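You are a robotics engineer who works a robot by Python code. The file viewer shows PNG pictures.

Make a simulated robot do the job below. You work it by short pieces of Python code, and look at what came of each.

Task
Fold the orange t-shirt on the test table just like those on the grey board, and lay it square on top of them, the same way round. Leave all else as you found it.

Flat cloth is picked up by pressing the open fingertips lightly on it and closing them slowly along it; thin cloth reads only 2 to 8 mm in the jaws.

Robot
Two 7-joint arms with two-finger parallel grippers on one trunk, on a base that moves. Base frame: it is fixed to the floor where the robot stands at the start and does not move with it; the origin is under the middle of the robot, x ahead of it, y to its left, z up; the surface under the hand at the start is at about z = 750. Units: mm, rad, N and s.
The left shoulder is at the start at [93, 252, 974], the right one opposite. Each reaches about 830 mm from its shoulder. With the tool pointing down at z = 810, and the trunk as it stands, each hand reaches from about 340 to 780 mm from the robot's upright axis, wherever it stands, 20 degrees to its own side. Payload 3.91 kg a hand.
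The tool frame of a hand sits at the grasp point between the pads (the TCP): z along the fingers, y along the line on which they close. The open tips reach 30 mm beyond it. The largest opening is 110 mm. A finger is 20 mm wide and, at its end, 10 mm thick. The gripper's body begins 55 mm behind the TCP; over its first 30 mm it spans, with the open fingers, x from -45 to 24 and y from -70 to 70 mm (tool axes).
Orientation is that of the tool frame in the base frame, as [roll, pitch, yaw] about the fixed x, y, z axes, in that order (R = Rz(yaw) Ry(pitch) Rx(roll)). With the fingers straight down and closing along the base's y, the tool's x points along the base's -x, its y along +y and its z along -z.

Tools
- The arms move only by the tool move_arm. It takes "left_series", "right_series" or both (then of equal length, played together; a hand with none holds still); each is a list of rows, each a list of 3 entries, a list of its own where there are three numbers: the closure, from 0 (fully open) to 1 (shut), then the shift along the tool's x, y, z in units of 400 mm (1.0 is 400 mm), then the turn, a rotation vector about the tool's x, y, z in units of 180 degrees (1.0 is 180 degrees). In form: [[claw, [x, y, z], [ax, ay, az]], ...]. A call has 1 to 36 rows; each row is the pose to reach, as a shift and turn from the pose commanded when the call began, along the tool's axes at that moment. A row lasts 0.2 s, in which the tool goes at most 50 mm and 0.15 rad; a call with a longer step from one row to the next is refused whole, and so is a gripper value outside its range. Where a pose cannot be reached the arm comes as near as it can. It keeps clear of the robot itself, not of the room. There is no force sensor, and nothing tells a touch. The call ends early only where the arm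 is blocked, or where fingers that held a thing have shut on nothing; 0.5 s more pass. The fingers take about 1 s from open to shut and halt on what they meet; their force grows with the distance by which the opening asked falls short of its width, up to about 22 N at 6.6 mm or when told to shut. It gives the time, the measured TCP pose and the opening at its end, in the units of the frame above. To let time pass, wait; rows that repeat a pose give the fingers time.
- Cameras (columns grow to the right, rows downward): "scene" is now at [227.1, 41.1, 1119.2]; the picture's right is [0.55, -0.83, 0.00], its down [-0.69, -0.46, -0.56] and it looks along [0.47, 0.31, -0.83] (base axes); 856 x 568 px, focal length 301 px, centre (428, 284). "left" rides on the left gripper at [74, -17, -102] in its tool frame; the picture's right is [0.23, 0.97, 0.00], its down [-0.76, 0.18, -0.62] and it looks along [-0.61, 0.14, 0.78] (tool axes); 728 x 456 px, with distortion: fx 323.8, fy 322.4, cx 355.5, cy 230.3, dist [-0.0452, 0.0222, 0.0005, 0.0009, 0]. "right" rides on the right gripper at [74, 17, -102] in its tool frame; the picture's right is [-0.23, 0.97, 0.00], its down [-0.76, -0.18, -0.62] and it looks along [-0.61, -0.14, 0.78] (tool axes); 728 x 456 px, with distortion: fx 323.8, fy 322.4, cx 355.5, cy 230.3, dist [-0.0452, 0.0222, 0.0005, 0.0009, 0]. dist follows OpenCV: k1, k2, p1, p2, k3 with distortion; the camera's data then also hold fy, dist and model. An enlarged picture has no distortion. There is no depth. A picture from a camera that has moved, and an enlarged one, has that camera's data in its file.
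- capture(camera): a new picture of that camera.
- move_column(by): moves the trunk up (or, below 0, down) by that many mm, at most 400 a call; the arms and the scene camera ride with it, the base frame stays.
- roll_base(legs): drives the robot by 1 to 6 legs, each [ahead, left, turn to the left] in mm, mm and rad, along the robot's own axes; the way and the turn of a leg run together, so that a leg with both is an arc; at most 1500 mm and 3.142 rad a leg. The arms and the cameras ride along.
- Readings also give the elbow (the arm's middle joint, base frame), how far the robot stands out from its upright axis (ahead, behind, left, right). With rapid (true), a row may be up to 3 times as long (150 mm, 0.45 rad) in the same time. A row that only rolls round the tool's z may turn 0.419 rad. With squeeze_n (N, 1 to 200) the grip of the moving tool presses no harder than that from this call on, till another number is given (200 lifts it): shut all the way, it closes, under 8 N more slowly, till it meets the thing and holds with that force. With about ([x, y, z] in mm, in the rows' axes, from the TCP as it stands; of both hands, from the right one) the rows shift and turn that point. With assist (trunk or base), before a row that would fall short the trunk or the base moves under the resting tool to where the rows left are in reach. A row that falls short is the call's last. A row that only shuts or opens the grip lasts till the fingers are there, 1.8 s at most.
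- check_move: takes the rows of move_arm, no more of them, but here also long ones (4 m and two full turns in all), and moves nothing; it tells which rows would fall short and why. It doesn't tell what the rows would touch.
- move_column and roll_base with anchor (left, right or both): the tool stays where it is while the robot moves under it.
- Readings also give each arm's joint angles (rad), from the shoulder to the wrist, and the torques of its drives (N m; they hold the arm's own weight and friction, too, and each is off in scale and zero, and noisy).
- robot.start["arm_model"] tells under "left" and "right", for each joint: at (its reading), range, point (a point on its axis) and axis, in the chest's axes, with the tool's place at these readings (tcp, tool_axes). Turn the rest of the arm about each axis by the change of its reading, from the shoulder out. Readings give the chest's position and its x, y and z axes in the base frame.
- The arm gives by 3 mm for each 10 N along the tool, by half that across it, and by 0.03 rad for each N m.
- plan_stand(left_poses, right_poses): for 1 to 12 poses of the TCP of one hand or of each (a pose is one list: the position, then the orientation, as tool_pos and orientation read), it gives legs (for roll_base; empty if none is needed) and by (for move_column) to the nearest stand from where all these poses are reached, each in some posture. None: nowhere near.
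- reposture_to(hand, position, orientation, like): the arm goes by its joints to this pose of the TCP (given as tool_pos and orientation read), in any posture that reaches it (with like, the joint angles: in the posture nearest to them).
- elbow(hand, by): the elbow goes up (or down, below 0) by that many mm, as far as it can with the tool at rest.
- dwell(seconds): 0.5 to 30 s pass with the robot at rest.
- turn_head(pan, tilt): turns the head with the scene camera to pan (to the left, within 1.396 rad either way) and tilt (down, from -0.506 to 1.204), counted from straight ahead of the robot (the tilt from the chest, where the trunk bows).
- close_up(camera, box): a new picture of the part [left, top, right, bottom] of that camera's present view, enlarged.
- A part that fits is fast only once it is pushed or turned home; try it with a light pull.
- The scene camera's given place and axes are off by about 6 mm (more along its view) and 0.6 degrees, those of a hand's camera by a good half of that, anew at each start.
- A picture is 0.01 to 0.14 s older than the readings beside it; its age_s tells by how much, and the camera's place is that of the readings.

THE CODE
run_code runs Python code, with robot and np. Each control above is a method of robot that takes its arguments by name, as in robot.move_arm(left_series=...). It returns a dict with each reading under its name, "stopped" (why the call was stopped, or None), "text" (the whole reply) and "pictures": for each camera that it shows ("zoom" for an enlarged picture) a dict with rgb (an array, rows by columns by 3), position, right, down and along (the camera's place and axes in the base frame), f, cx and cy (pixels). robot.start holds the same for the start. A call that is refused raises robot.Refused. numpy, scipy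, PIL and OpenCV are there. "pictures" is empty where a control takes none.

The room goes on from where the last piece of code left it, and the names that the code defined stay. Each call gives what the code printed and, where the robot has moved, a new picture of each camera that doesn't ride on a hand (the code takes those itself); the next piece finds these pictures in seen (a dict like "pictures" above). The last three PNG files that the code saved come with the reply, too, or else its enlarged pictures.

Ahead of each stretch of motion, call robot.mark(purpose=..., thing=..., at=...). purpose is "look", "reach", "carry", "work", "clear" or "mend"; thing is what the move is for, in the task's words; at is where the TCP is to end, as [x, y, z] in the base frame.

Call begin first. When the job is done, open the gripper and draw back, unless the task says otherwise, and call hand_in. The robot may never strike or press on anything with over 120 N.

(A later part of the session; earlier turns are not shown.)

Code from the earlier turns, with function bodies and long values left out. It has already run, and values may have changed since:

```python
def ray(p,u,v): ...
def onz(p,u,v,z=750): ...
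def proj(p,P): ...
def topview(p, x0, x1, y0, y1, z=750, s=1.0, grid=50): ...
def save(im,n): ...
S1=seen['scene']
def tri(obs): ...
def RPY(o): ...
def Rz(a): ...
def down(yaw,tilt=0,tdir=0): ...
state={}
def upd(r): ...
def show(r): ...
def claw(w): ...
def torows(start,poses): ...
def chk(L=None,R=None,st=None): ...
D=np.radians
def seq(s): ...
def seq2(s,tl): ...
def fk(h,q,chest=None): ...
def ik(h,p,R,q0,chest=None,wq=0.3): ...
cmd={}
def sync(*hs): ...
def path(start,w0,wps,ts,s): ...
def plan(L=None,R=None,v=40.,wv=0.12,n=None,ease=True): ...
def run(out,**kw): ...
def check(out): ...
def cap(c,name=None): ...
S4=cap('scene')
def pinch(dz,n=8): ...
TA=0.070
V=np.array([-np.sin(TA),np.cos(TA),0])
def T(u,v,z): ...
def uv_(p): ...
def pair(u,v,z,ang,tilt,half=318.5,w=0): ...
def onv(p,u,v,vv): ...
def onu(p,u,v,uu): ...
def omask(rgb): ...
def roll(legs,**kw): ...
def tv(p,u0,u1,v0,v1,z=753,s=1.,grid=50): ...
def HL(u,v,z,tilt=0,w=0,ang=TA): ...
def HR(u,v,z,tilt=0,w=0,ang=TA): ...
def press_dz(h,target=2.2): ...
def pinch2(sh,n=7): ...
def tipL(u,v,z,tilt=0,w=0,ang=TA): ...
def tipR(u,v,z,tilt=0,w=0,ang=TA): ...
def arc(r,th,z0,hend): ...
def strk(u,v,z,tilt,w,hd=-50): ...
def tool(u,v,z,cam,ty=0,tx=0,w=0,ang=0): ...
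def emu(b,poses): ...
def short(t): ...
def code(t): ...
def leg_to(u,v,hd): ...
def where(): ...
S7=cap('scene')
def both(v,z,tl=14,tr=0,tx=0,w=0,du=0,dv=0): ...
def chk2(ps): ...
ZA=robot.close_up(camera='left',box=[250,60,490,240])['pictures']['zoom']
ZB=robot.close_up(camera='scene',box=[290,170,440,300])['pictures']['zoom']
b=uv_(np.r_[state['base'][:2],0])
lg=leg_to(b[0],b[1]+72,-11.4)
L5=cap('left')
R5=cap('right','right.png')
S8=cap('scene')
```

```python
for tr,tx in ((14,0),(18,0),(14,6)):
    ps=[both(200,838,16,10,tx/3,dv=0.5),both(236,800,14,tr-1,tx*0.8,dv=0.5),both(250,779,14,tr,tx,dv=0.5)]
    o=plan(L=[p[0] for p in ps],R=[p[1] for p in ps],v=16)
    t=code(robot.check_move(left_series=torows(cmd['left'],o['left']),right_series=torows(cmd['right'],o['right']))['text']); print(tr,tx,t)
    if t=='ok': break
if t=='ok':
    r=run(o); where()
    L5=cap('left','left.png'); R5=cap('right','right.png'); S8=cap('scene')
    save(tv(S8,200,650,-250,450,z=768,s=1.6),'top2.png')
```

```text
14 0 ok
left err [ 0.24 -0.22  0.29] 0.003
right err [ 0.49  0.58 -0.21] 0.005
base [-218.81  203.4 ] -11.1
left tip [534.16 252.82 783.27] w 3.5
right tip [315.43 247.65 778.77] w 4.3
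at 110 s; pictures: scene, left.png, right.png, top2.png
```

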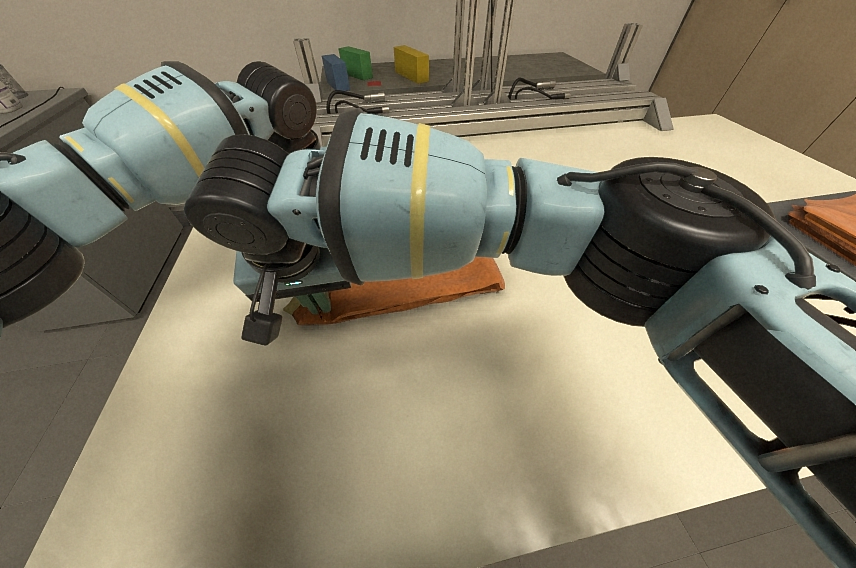

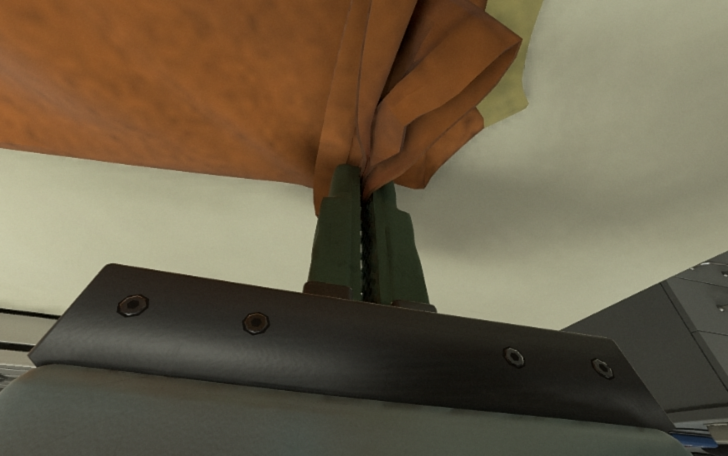

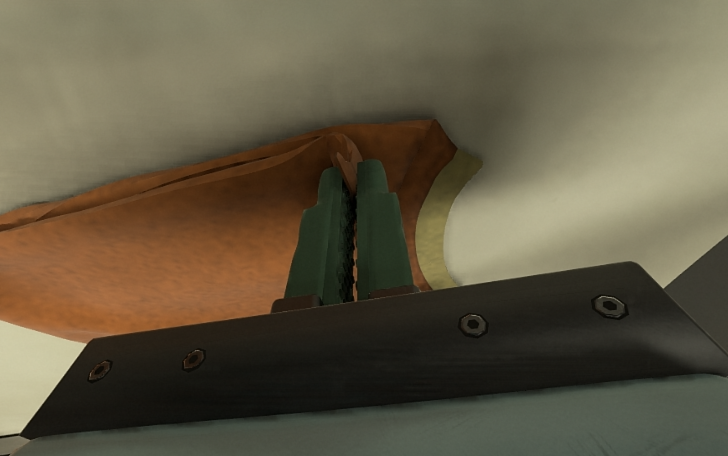

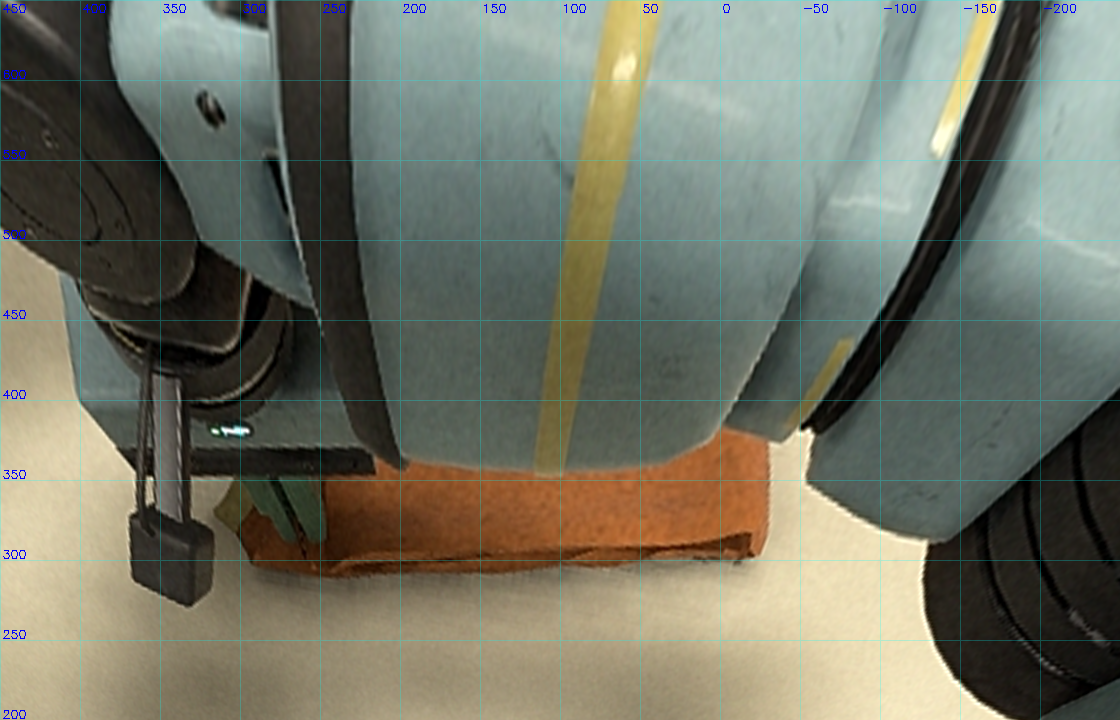

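```python
robot.mark(purpose='clear',thing='orange t-shirt',at=T(534,190,880).tolist())
ps=[both(258,780,14,14,4,w=22,dv=0.5),both(286,780,14,14,14,w=24,dv=0.5),both(286,812,14,14,14,w=30),both(170,860,18,5,0,w=40)]
o=plan(L=[p[0] for p in ps],R=[p[1] for p in ps],v=15); check(o)
o1=plan(L=[p[0] for p in ps[:3]],R=[p[1] for p in ps[:3]],v=11)
r=run(o1); where()
L5=cap('left','left.png'); R5=cap('right','right.png')
```

```text
18 rows: every row is in reach
left err [ 0.53 -0.21  0.06] 0.001
right err [-0.25  0.39  0.16] 0.003
base [-218.81  203.4 ] -11.1
left tip [534.51 288.26 816.06] w 28.6
right tip [314.74 283.87 812.14] w 29.7
at 112 s; pictures: scene, left.png, right.png
```

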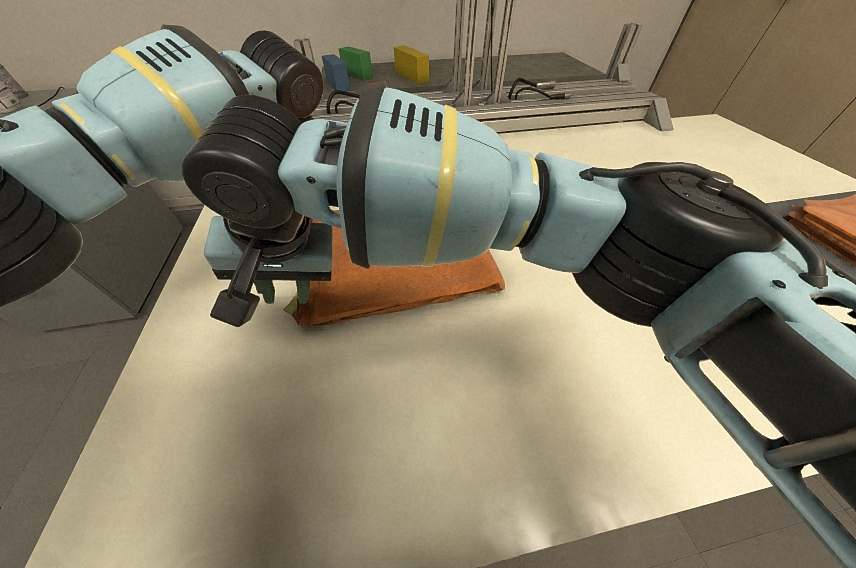

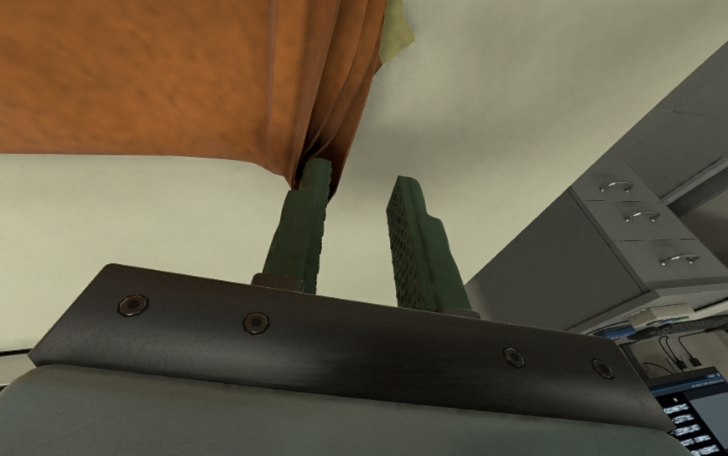

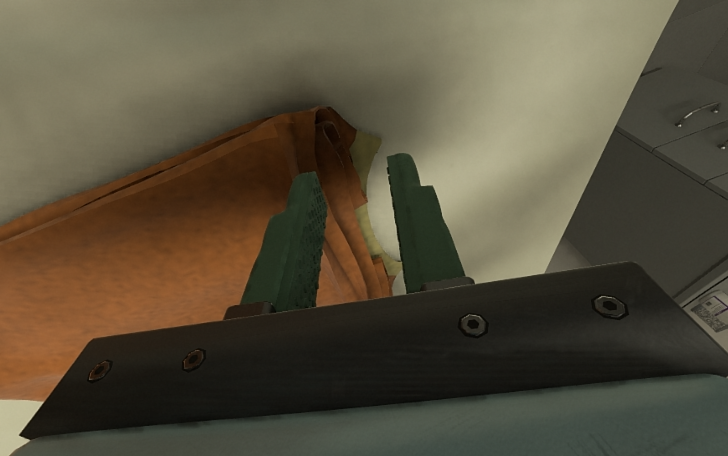

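```python
ZA=robot.close_up(camera='left',box=[220,80,420,240])['pictures']['zoom']; save(ZA['rgb'],'z0.png')
ZB=robot.close_up(camera='right',box=[220,80,460,300])['pictures']['zoom']; save(ZB['rgb'],'z1.png')
for z in (770,790,810): print(uv_(onz(L5,332,200,z)),uv_(onz(L5,292,188,z)),uv_(onz(L5,100,154,z)))
```

```text
[599.98 294.27 770.  ] [588.45 265.51 770.  ] [565.21 164.81 770.  ]
[577.21 287.54 790.  ] [567.24 262.66 790.  ] [547.13 175.53 790.  ]
[554.44 280.81 810.  ] [546.02 259.8  810.  ] [529.05 186.26 810.  ]
at 112 s; pictures: z0.png, z1.png
```

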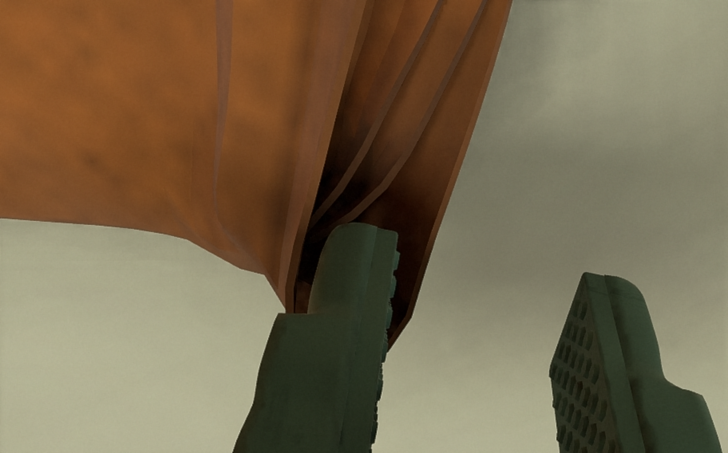

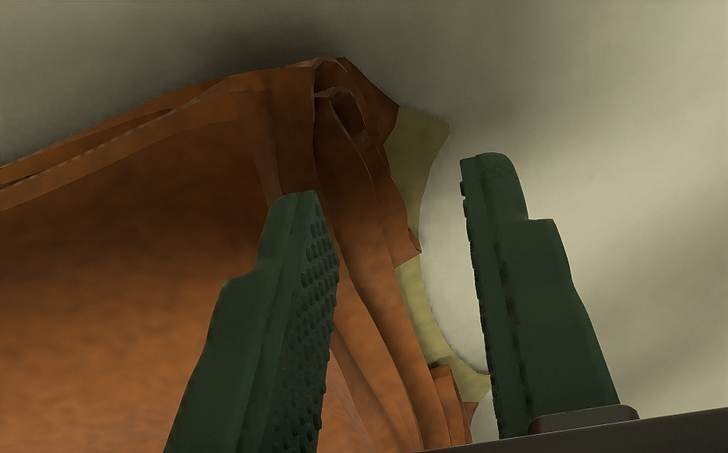

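```python
robot.mark(purpose='mend',thing='orange t-shirt: free the hem corner from the finger',at=T(505,305,840).tolist())
o=plan(L=[tool(520,293,803,-1,13,10,w=30),tool(505,312,806,-1,11,6,w=30)],v=10); check(o)
r=run(o); where()
L5=cap('left','left.png'); R5=cap('right','right.png')
```

```text
7 rows: every row is in reach
left err [0.15 0.01 0.01] 0.005
base [-218.82  203.3 ] -11.1
left tip [505.19 311.87 806.01] w 28.6
right tip [314.77 283.97 811.94] w 29.7
at 114 s; pictures: scene, left.png, right.png
```

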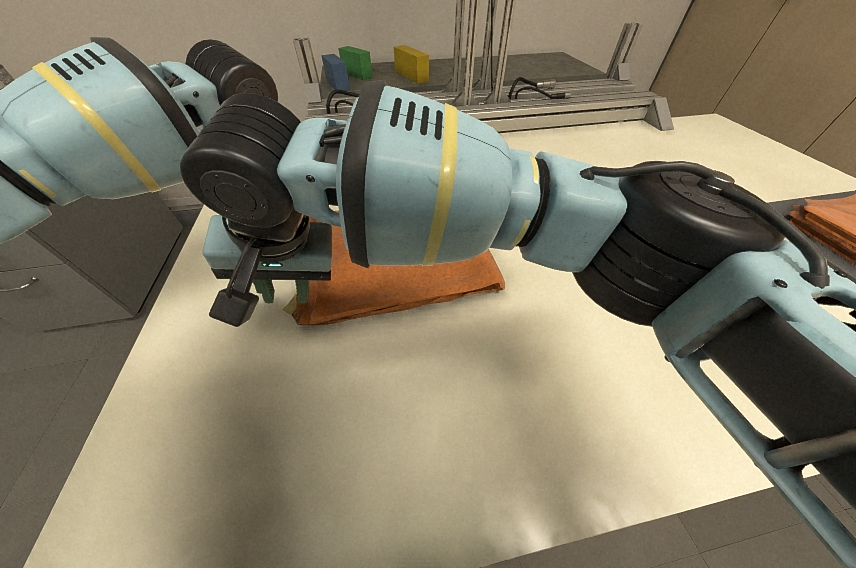

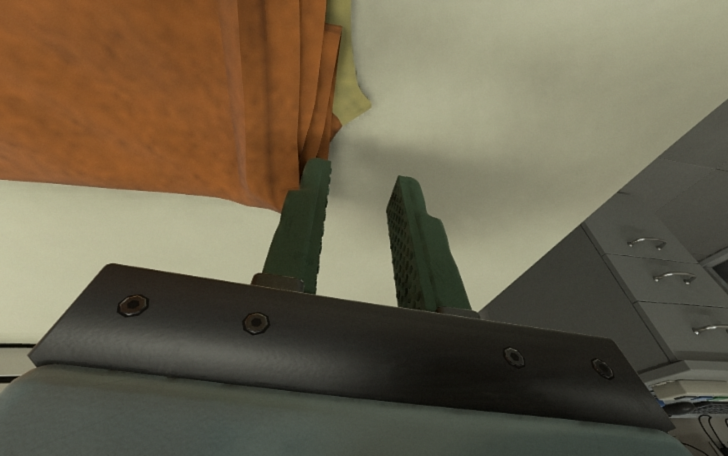

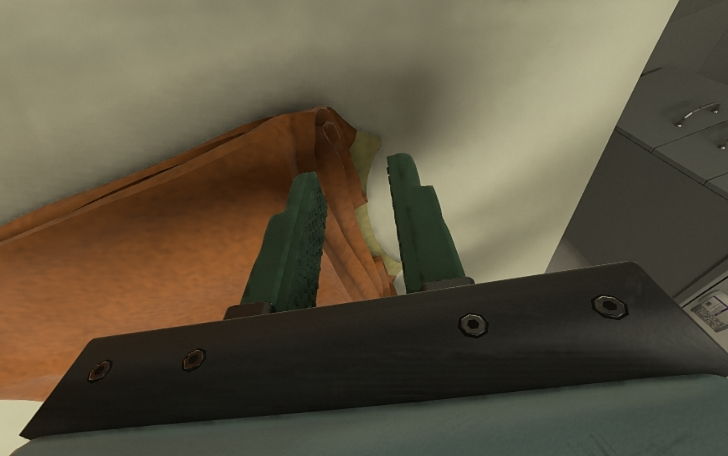

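```python
robot.mark(purpose='reach',thing='orange t-shirt: the fold end of the packet',at=T(530,-15,800).tolist())
o=plan(L=[tool(510,300,850,-1,13,5,w=34),tool(530,160,885,-1,18,0,w=44)],R=[tool(315,270,848,-1,12,10,w=34),tool(318,160,885,-1,3,0,w=44)],v=30); check(o)
r=run(o); where()
L5=cap('left','left.png'); R5=cap('right','right.png'); S8=cap('scene')
ZA=robot.close_up(camera='scene',box=[275,185,525,345])['pictures']['zoom']; save(ZA['rgb'],'z0.png')
```

```text
9 rows: every row is in reach
left err [ 0.24  0.57 -0.03] 0.005
right err [0.04 0.16 0.04] 0.004
base [-218.81  203.4 ] -11.1
left tip [530.16 160.5  884.93] w 44.0
right tip [318.04 160.2  885.04] w 43.5
at 116 s; pictures: scene, left.png, right.png, z0.png
```

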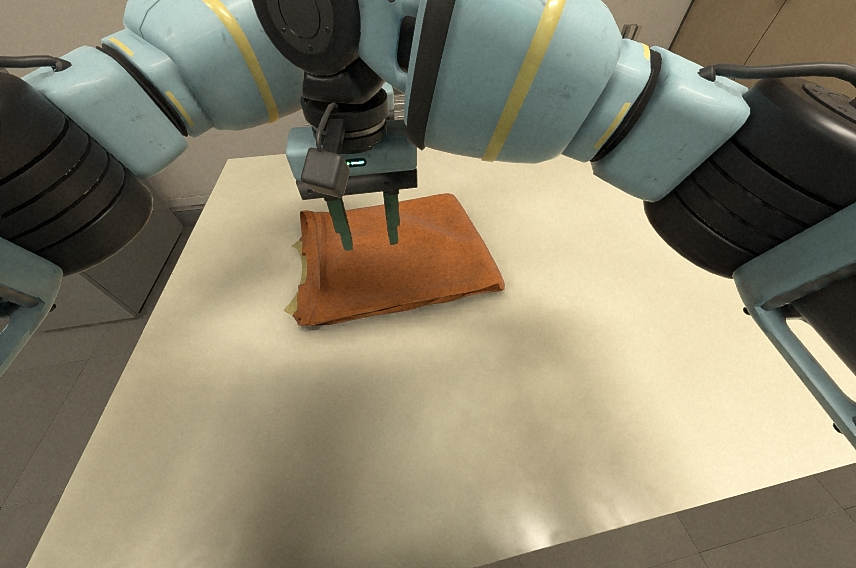

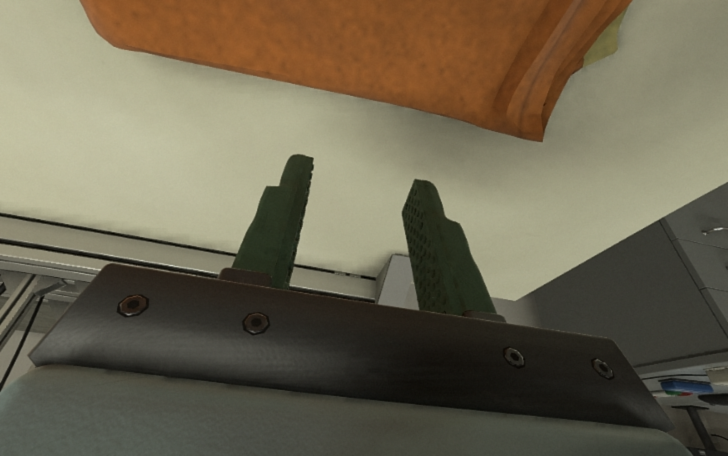

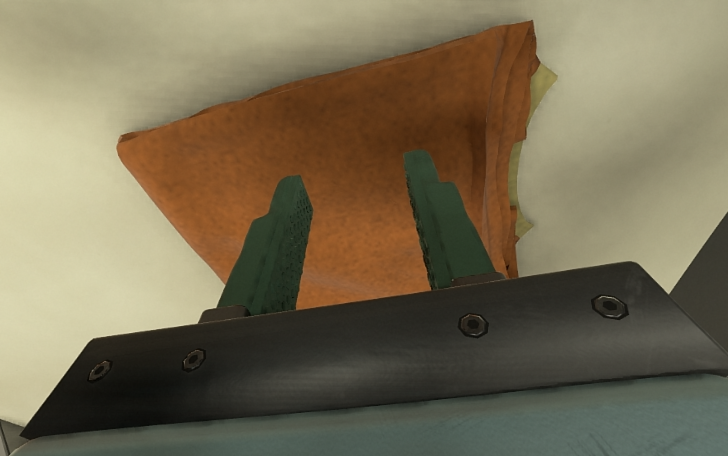

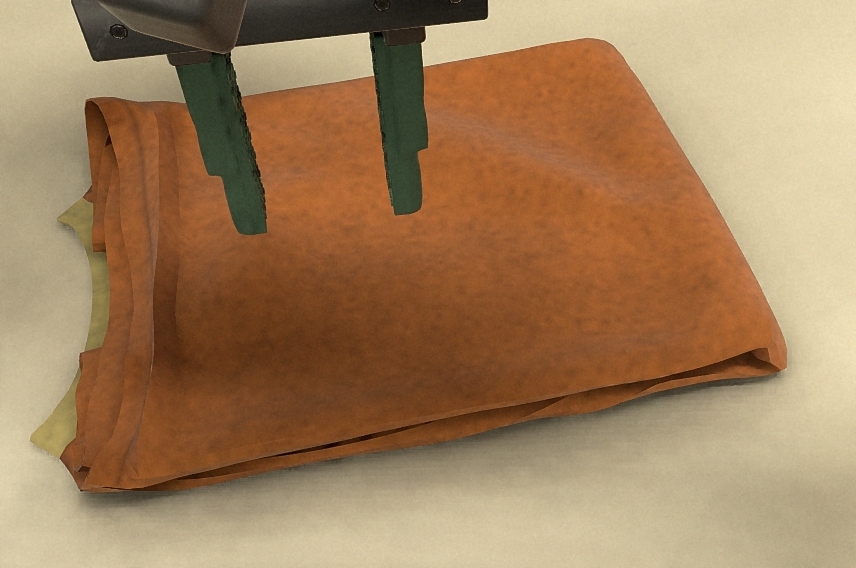

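```python
print('skirting',uv_(onz(S7,808,481,0)),uv_(onz(S7,856,535,0)),uv_(onz(S1,570,267,0)),uv_(onz(S4,838,405,0)))
print('table right corner',uv_(onz(S1,615,220,750)))
b=uv_(np.r_[state['base'][:2],0]); lg=leg_to(b[0]+2,b[1]-180,-11.5)
r=roll([lg]); where()
o=plan(L=[tool(528,-20,812,-1,15,8,w=38)],R=[tool(321,-20,808,-1,0,8,w=38)],v=25); check(o)
r=run(o); where()
L5=cap('left','left.png'); R5=cap('right','right.png')
save(np.hstack([tv(L5,440,620,-100,80,z=770,s=3.2,grid=20),tv(R5,240,420,-100,80,z=765,s=3.2,grid=20)]),'top2.png')
```

```text
skirting [  -64.38 -1529.83     0.  ] [ -199.36 -1531.34     0.  ] [  128.11 -1545.05     0.  ] [  254.46 -1534.37     0.  ]
table right corner [  -2.12 -978.62  750.  ]
base [-216.79   26.33] -12.0
left tip [530.79 -26.85 885.14] w 44.0
right tip [319.09 -25.43 885.34] w 43.5
6 rows: every row is in reach
left err [ 0.16  1.09 -0.3 ] 0.002
right err [-0.1   0.96 -0.71] 0.004
base [-216.77   26.63] -12.0
left tip [528.2  -18.93 811.7 ] w 39.4
right tip [321.04 -19.03 807.29] w 37.5
at 120 s; pictures: scene, left.png, right.png, top2.png
```

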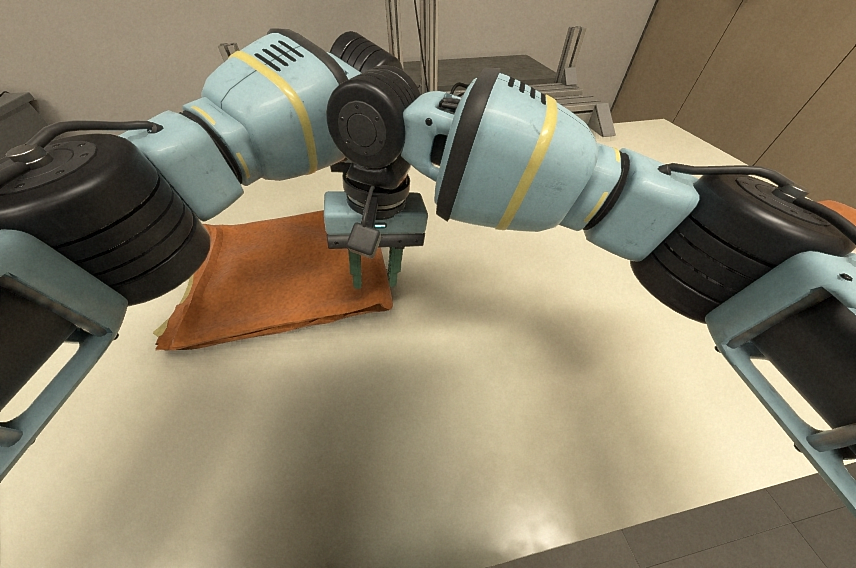

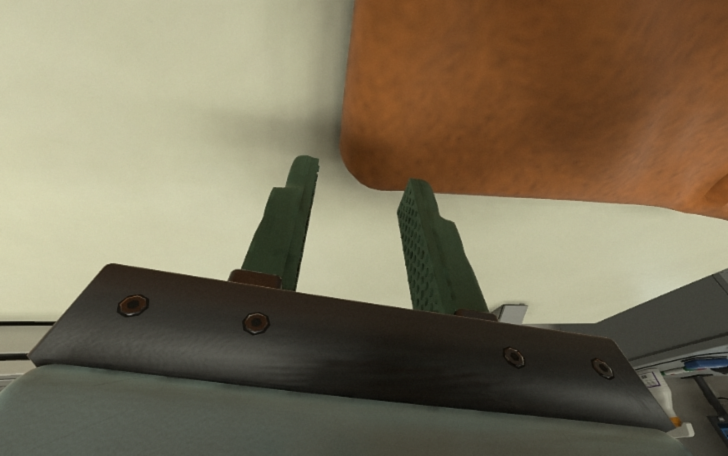

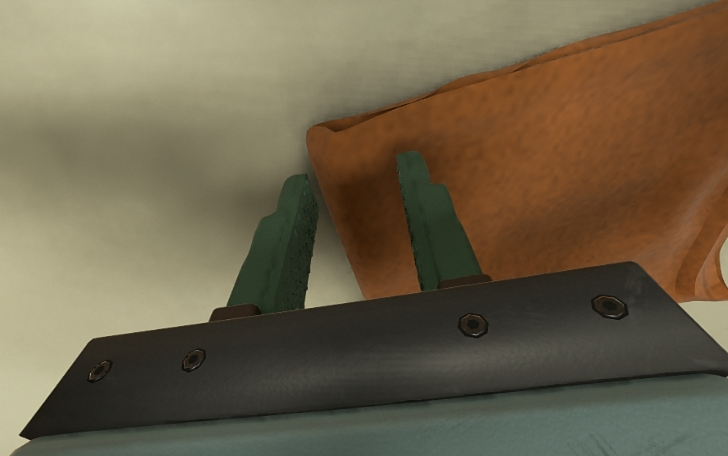

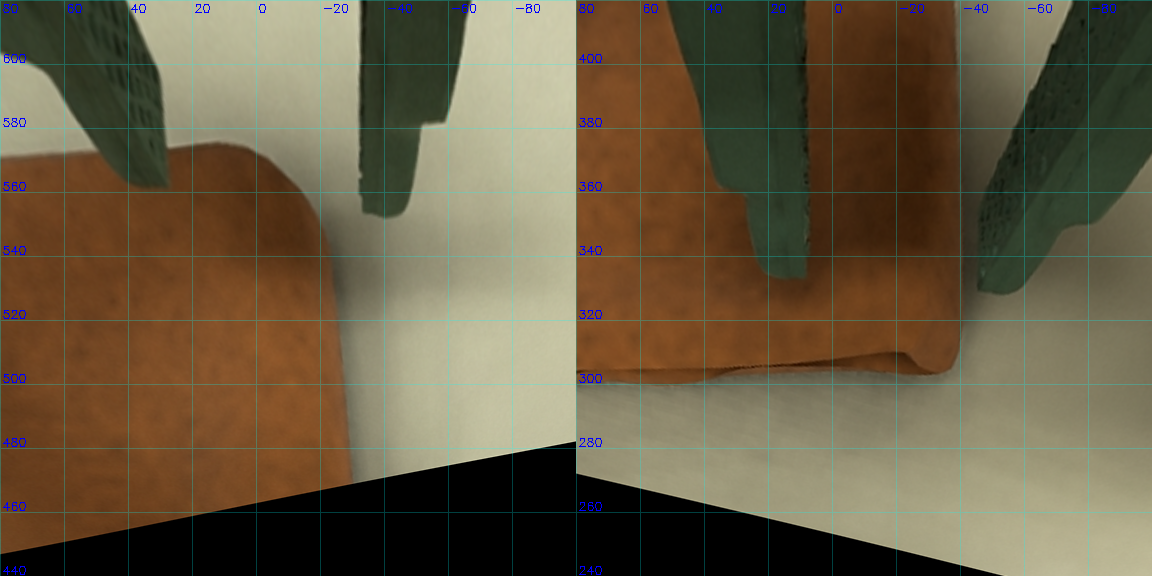

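```python
o=plan(L=[tool(524,-14,785,-1,14,8,w=38),tool(524,-14,757.5,-1,14,8,w=38)],R=[tool(328,-25,780,-1,0,8,w=38),tool(328,-25,752,-1,0,8,w=38)],v=14); check(o)
r=run(o); where()
L5=cap('left'); R5=cap('right'); save(np.hstack([L5['rgb'][40:300,180:560],R5['rgb'][40:300,180:560]]),'z0.png')
print(press_dz('left'),press_dz('right'))
```

```text
7 rows: every row is in reach
left err [0.16 0.46 2.57] 0.008
right err [-0.54  0.96  1.69] 0.004
base [-216.77   26.63] -12.0
left tip [524.25 -13.31 760.12] w 39.7
right tip [327.63 -23.91 753.7 ] w 37.8
0.37441375097403107 -0.5080420622472959
at 122 s; pictures: scene, z0.png
```

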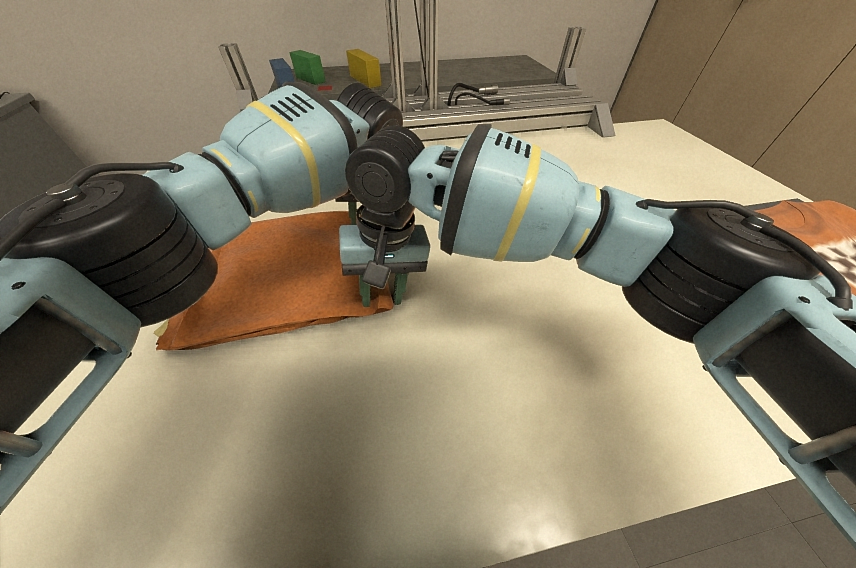

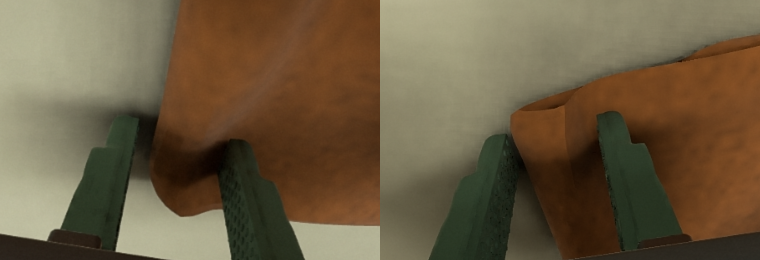

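```python
r=pinch2({'left':V*7+[0,0,-0.8],'right':V*7+[0,0,-0.8]},n=8); where()
ZA=robot.close_up(camera='left',box=[250,70,490,250])['pictures']['zoom']; ZB=robot.close_up(camera='right',box=[240,60,480,240])['pictures']['zoom']
save(np.hstack([ZA['rgb'],ZB['rgb']]),'z0.png')
```

```text
left dz 0.4
right dz -0.5
left err [-0.75 -1.02  5.8 ] 0.006
right err [-0.45  0.18  3.8 ] 0.004
base [-216.77   26.63] -12.0
left tip [523.36  -7.96 762.92] w 8.4
right tip [327.66 -17.7  754.5 ] w 8.9
at 126 s; pictures: scene, z0.png
```

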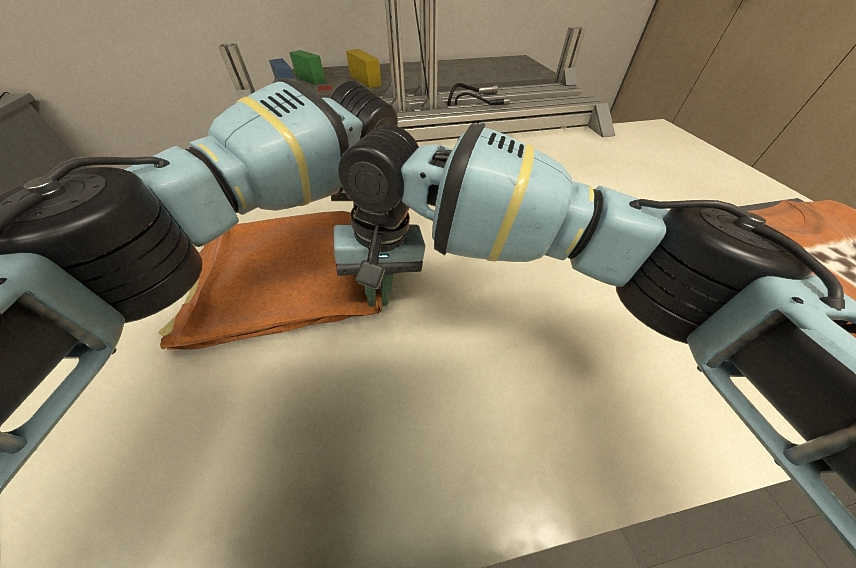

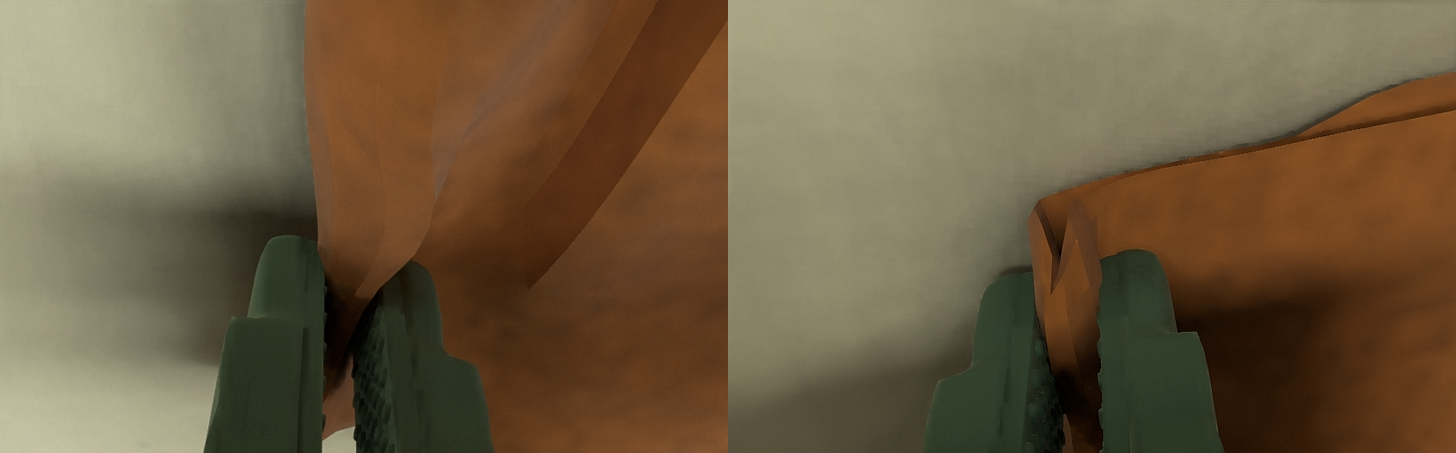

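```python
def duo(u,v,z,a,tx,tyl=14,tyr=0,half=98.5,w=0,sk=2.8):
    d=np.array([np.cos(D(a+sk)),np.sin(D(a+sk))])*half
    return tool(u+d[0],v+d[1],z+5,-1,tyl,tx,w,a),tool(u-d[0],v-d[1],z,-1,tyr,tx,w,a)
def chkd(ps,b=None):
    L=[p[0] for p in ps]; R=[p[1] for p in ps]
    if b is not None: L=emu(b,L); R=emu(b,R)
    return code(robot.check_move(left_series=torows(cmd['left'],L),right_series=torows(cmd['right'],R))['text'])
for tyl in (14,8):
  for txe in (-40,-55):
    lift=[duo(425.5,-10,800,0,8),duo(423,-5,930,4,3,18,4),duo(405,-35,1050,30,txe*0.3,18,4),duo(385,-80,1130,60,txe*0.75,tyl,0),duo(372,-98,1150,75.2,txe,tyl,0)]
    print(tyl,txe,chkd(lift))
    b=uv_(np.r_[state['base'][:2],0])
    for ub in (-400,-440):
        lay=[duo(400,-776,1150,87.2,-68,tyl),duo(300,-776,1060,87.2,-50,tyl),duo(160,-776,920,87.2,-35,tyl),duo(52,-776,815,87.2,-30,tyl)]
        bb=(ub,-776,0)
        L=[p[0] for p in lift]+emu(bb,[p[0] for p in lay]); R=[p[1] for p in lift]+emu(bb,[p[1] for p in lay])
        print('   ',ub,code(robot.check_move(left_series=torows(cmd['left'],L),right_series=torows(cmd['right'],R))['text']))
```

```text
14 -40 ok
    -400 L9:shoulder) 120.0 
    -440 L9:shoulder) 62.0 
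14 -55 R4,5:ot's body 19.0 
    -400 L9:shoulder) 120.0 R4,5:ot's body 19.0 
    -440 L9:shoulder) 62.0 R4,5:ot's body 19.0 
8 -40 ok
    -400 L9:shoulder) 88.0 
    -440 L9:shoulder) 25.0 
8 -55 R4,5:ot's body 19.0 
    -400 L9:shoulder) 88.0 R4,5:ot's body 19.0 
    -440 L9:shoulder) 25.0 R4,5:ot's body 19.0
at 126 s; pictures: scene
```

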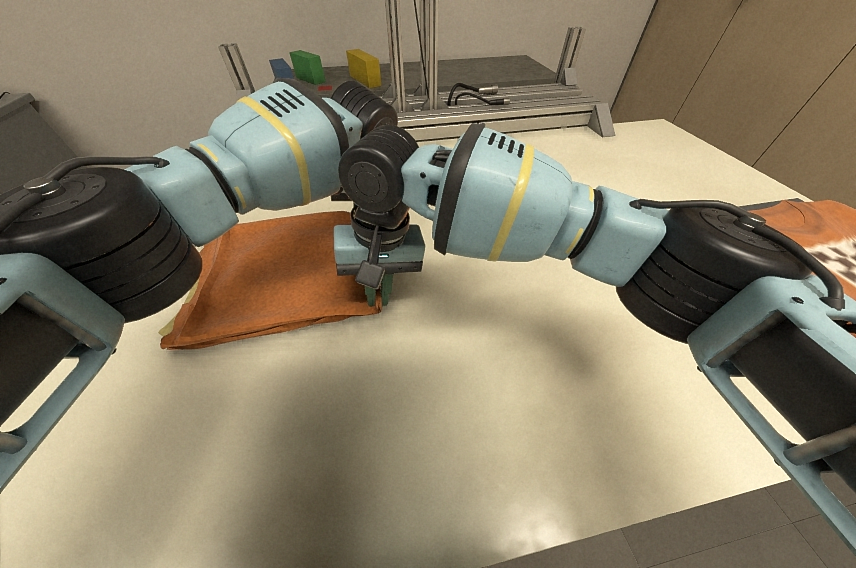

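```python
def full(lift,lay,bb):
    L=[p[0] for p in lift]+emu(bb,[p[0] for p in lay]); R=[p[1] for p in lift]+emu(bb,[p[1] for p in lay])
    return robot.check_move(left_series=torows(cmd['left'],L),right_series=torows(cmd['right'],R))['text']
tyl=8; txe=-42
lift=[duo(425.5,-10,800,0,8),duo(423,-5,930,4,3,18,4),duo(410,-35,1050,30,txe*0.3,18,4),duo(405,-85,1130,60,txe*0.75,tyl,0),duo(402,-105,1150,75.2,txe,tyl,0)]
def lay_(te,tyl,t0=-68): return [duo(400,-776,1150,87.2,t0,tyl),duo(300,-776,1060,87.2,-50,tyl),duo(160,-776,920,87.2,min(-30,te),tyl),duo(52,-776,815,87.2,te,tyl),duo(15,-776,835,87.2,te,tyl)]
print(full(lift,lay_(-30,8),(-440,-776,0)))
for bb in ((-440,-776,0),(-470,-776,0),(-440,-836,0),(-440,-716,0)):
    for te in (-15,-30,-45):
        print(bb,te,code(full(lift,lay_(te,8,-75),bb)))
```

```text
left hand would fall short: row 9, 10 (row 9: joint 6, 7 at its end (1 is at the shoulder); short by 24.0 mm and 0.0 rad; another posture of the arm reaches the last pose; with assist the robot looks for a place from which the rows are in reach)
(-440, -776, 0) -15 L10:shoulder) 34.0 
(-440, -776, 0) -30 L9,10:shoulder) 24.0 
(-440, -776, 0) -45 L9,10:shoulder) 47.0 
(-470, -776, 0) -15 ok
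(-470, -776, 0) -30 L10:shoulder) 26.0 
(-470, -776, 0) -45 L10:shoulder) 38.0 
(-440, -836, 0) -15 ok
(-440, -836, 0) -30 L10:shoulder) 26.0 
(-440, -836, 0) -45 L10:shoulder) 33.0 
(-440, -716, 0) -15 L9,10:shoulder) 19.0 
(-440, -716, 0) -30 L9,10:shoulder) 49.0 
(-440, -716, 0) -45 L9,10:shoulder) 76.0 R10:shoulder) 31.0
at 126 s; pictures: scene
```

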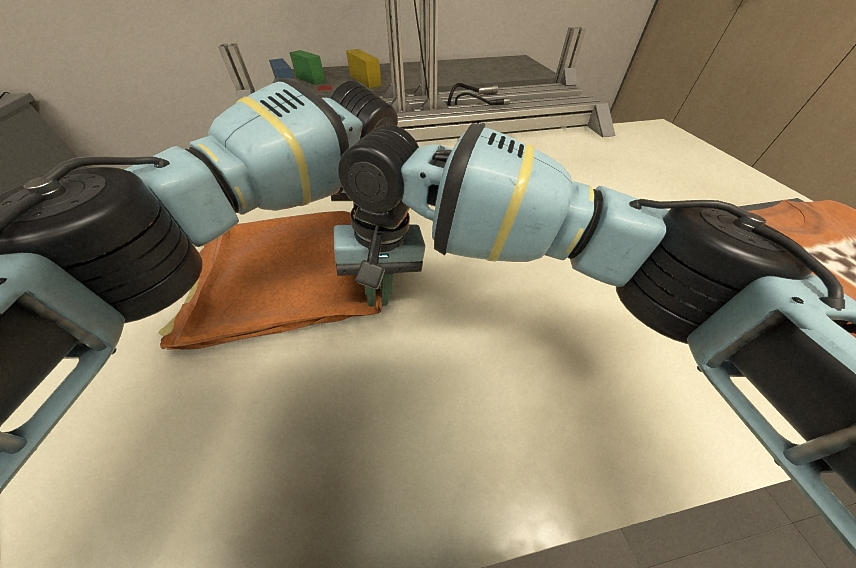

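```python
for bb in ((-480,-776,0),(-500,-776,0),(-460,-830,0),(-460,-850,8),(-460,-900,14)):
    for tyl in (8,2):
        print(bb,tyl,[code(full(lift,lay_(te,tyl,-75),bb)) for te in (-20,-35)])
```

```text
(-480, -776, 0) 8 ['ok', 'L10:shoulder) 22.0 ']
(-480, -776, 0) 2 ['ok', 'ok']
(-500, -776, 0) 8 ["L6,7:stretched 31.0 R6:ot's body 26.0 ", "L6,7:stretched 31.0 R6:ot's body 26.0 "]
(-500, -776, 0) 2 ["L6:stretched 22.0 R6:ot's body 26.0 ", "L6:stretched 22.0 R6:ot's body 26.0 "]
(-460, -830, 0) 8 ['ok', 'L10:shoulder) 12.0 ']
(-460, -830, 0) 2 ['ok', 'ok']
(-460, -850, 8) 8 ['L6:stretched 5.0 ', 'L6:stretched 5.0 ']
(-460, -850, 8) 2 ['ok', 'ok']
(-460, -900, 14) 8 ["L6,7:ot's body 37.0 ", "L6,7:ot's body 37.0 "]
(-460, -900, 14) 2 ['L6,7:stretched 31.0 ', 'L6,7:stretched 31.0 ']
at 126 s; pictures: scene
```

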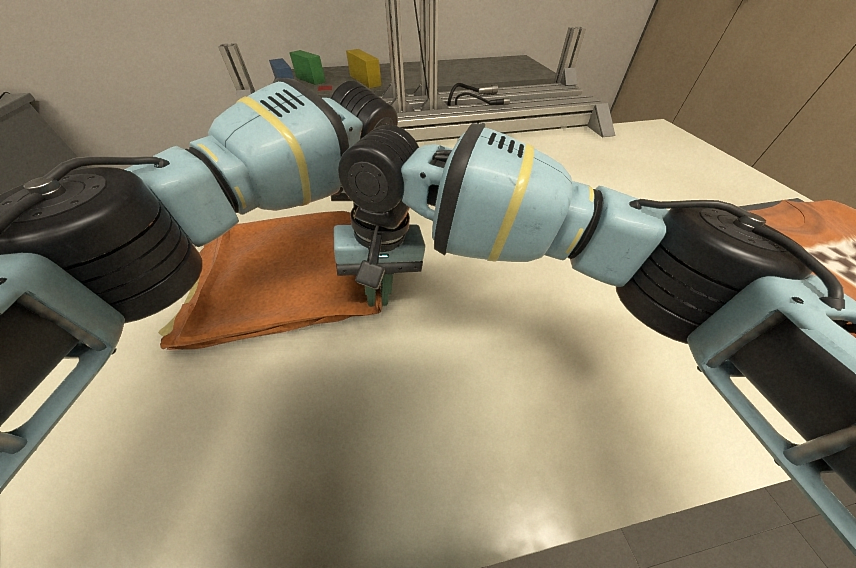

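```python
robot.mark(purpose='carry',thing='folded orange t-shirt, onto the stack',at=T(50,-776,840).tolist())
ps=[duo(425.5,-8,800,0,8),duo(423,-3,940,3,3,17,3)]
o=plan(L=[p[0] for p in ps],R=[p[1] for p in ps],v=20); check(o)
r=run(o); where()
L5=cap('left','left.png'); R5=cap('right','right.png')
ZA=robot.close_up(camera='scene',box=[170,150,450,360])['pictures']['zoom']; save(ZA['rgb'],'z0.png')
```

```text
12 rows: every row is in reach
left err [ 0.39  0.78 -0.15] 0.001
right err [ 0.15  0.64 -0.82] 0.004
base [-216.77   26.63] -12.0
left tip [521.46   7.71 944.86] w 6.2
right tip [325.26 -12.33 939.19] w 8.4
at 129 s; pictures: scene, left.png, right.png, z0.png
```

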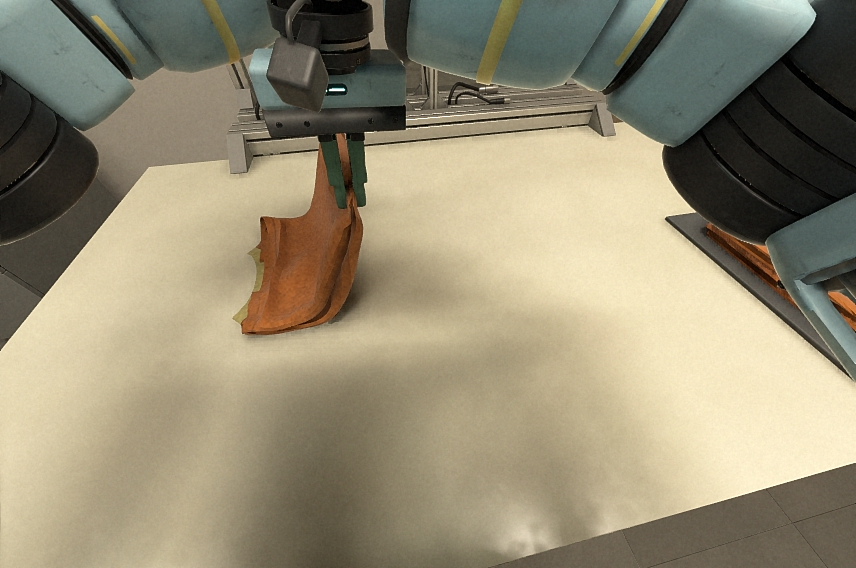

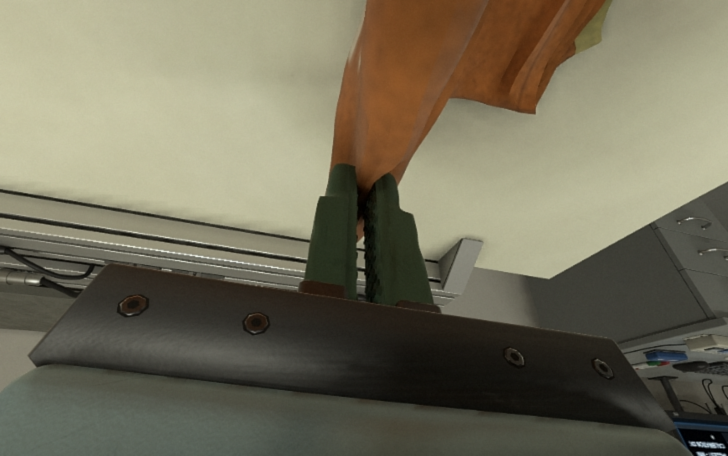

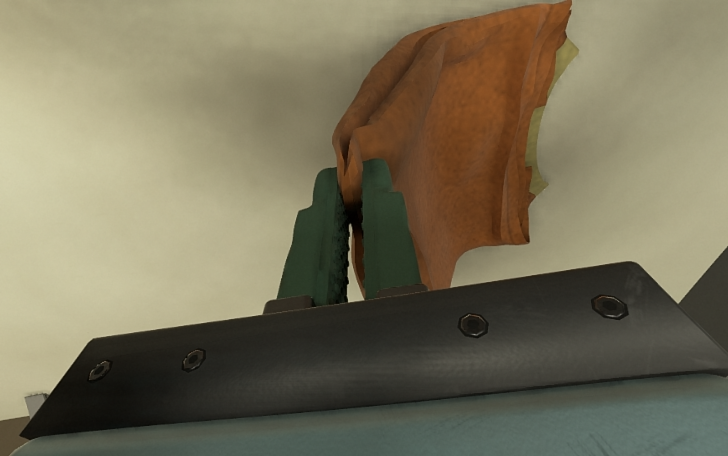

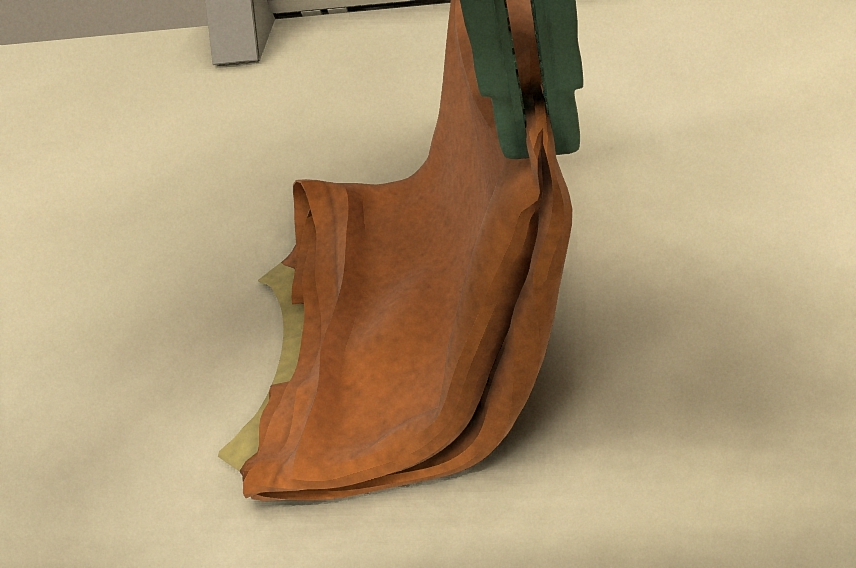

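```python
ps=[duo(410,-20,1050,18,-8,20,6),duo(402,-65,1125,48,-28,12,2),duo(402,-105,1160,75.2,-42,5,0)]
o=plan(L=[p[0] for p in ps],R=[p[1] for p in ps],v=22,wv=0.085); print(len(o['left']))
t=code(robot.check_move(left_series=torows(cmd['left'],o['left']),right_series=torows(cmd['right'],o['right']))['text']); print(t)
if t=='ok':
    r=run(o); where()
    L5=cap('left','left.png'); R5=cap('right','right.png')
```

```text
21
ok
left err [-0.12  0.71 -0.81] 0.005
right err [ 0.15  1.11 -0.49] 0.003
base [-216.77   26.63] -12.0
left tip [ 422.51   -7.88 1164.27] w 5.7
right tip [ 381.76 -200.34 1159.54] w 8.1
at 134 s; pictures: scene, left.png, right.png
```

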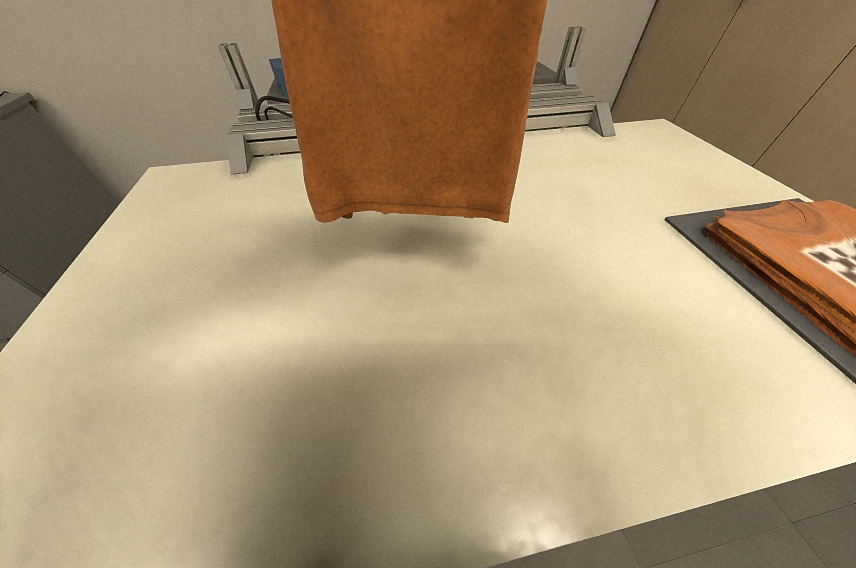

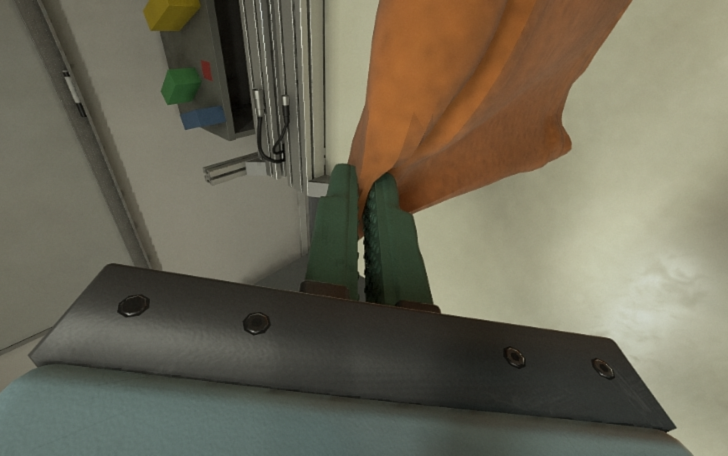

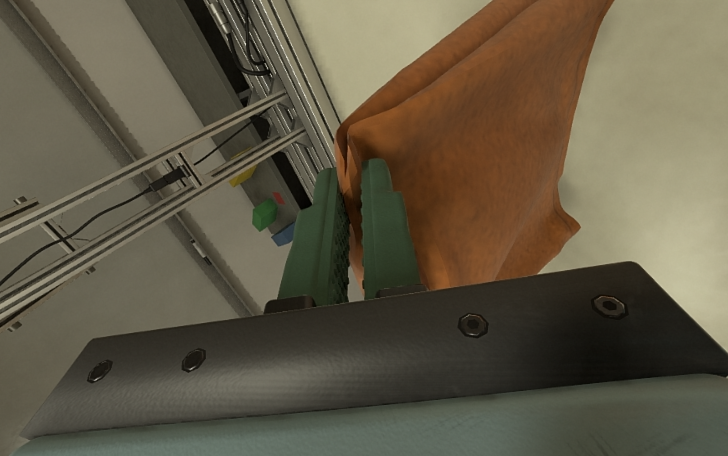

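```python
S9=cap('scene')
def onplane(p,u,v,P0,n):
    d=ray(p,u,v); t=((P0-p['position'])@n)/(d@n); return uv_(p['position']+t*d)
P0=T(395,-104,1160); n=Rz(TA+D(-12)).apply([1,0,0])
for px in ((322,222),(420,213),(508,222),(273,0),(546,0)): print(px,onplane(S9,*px,P0,n))
robot.mark(purpose='look',thing='floor on the way to the stack',at=state['right'][0].tolist())
r=upd(robot.turn_head(pan=-1.39,tilt=0.8))
S10=cap('scene'); save(tv(S10,-1100,700,-1700,100,z=0,s=0.45,grid=200),'top2.png')
```

```text
(322, 222) [429.16  56.72 846.58]
(420, 213) [397.43 -92.57 864.  ]
(508, 222) [ 369.21 -225.35  848.01]
(273, 0) [ 424.69   35.68 1098.49]
(546, 0) [ 372.36 -210.52 1098.65]
at 136 s; pictures: scene, top2.png
```

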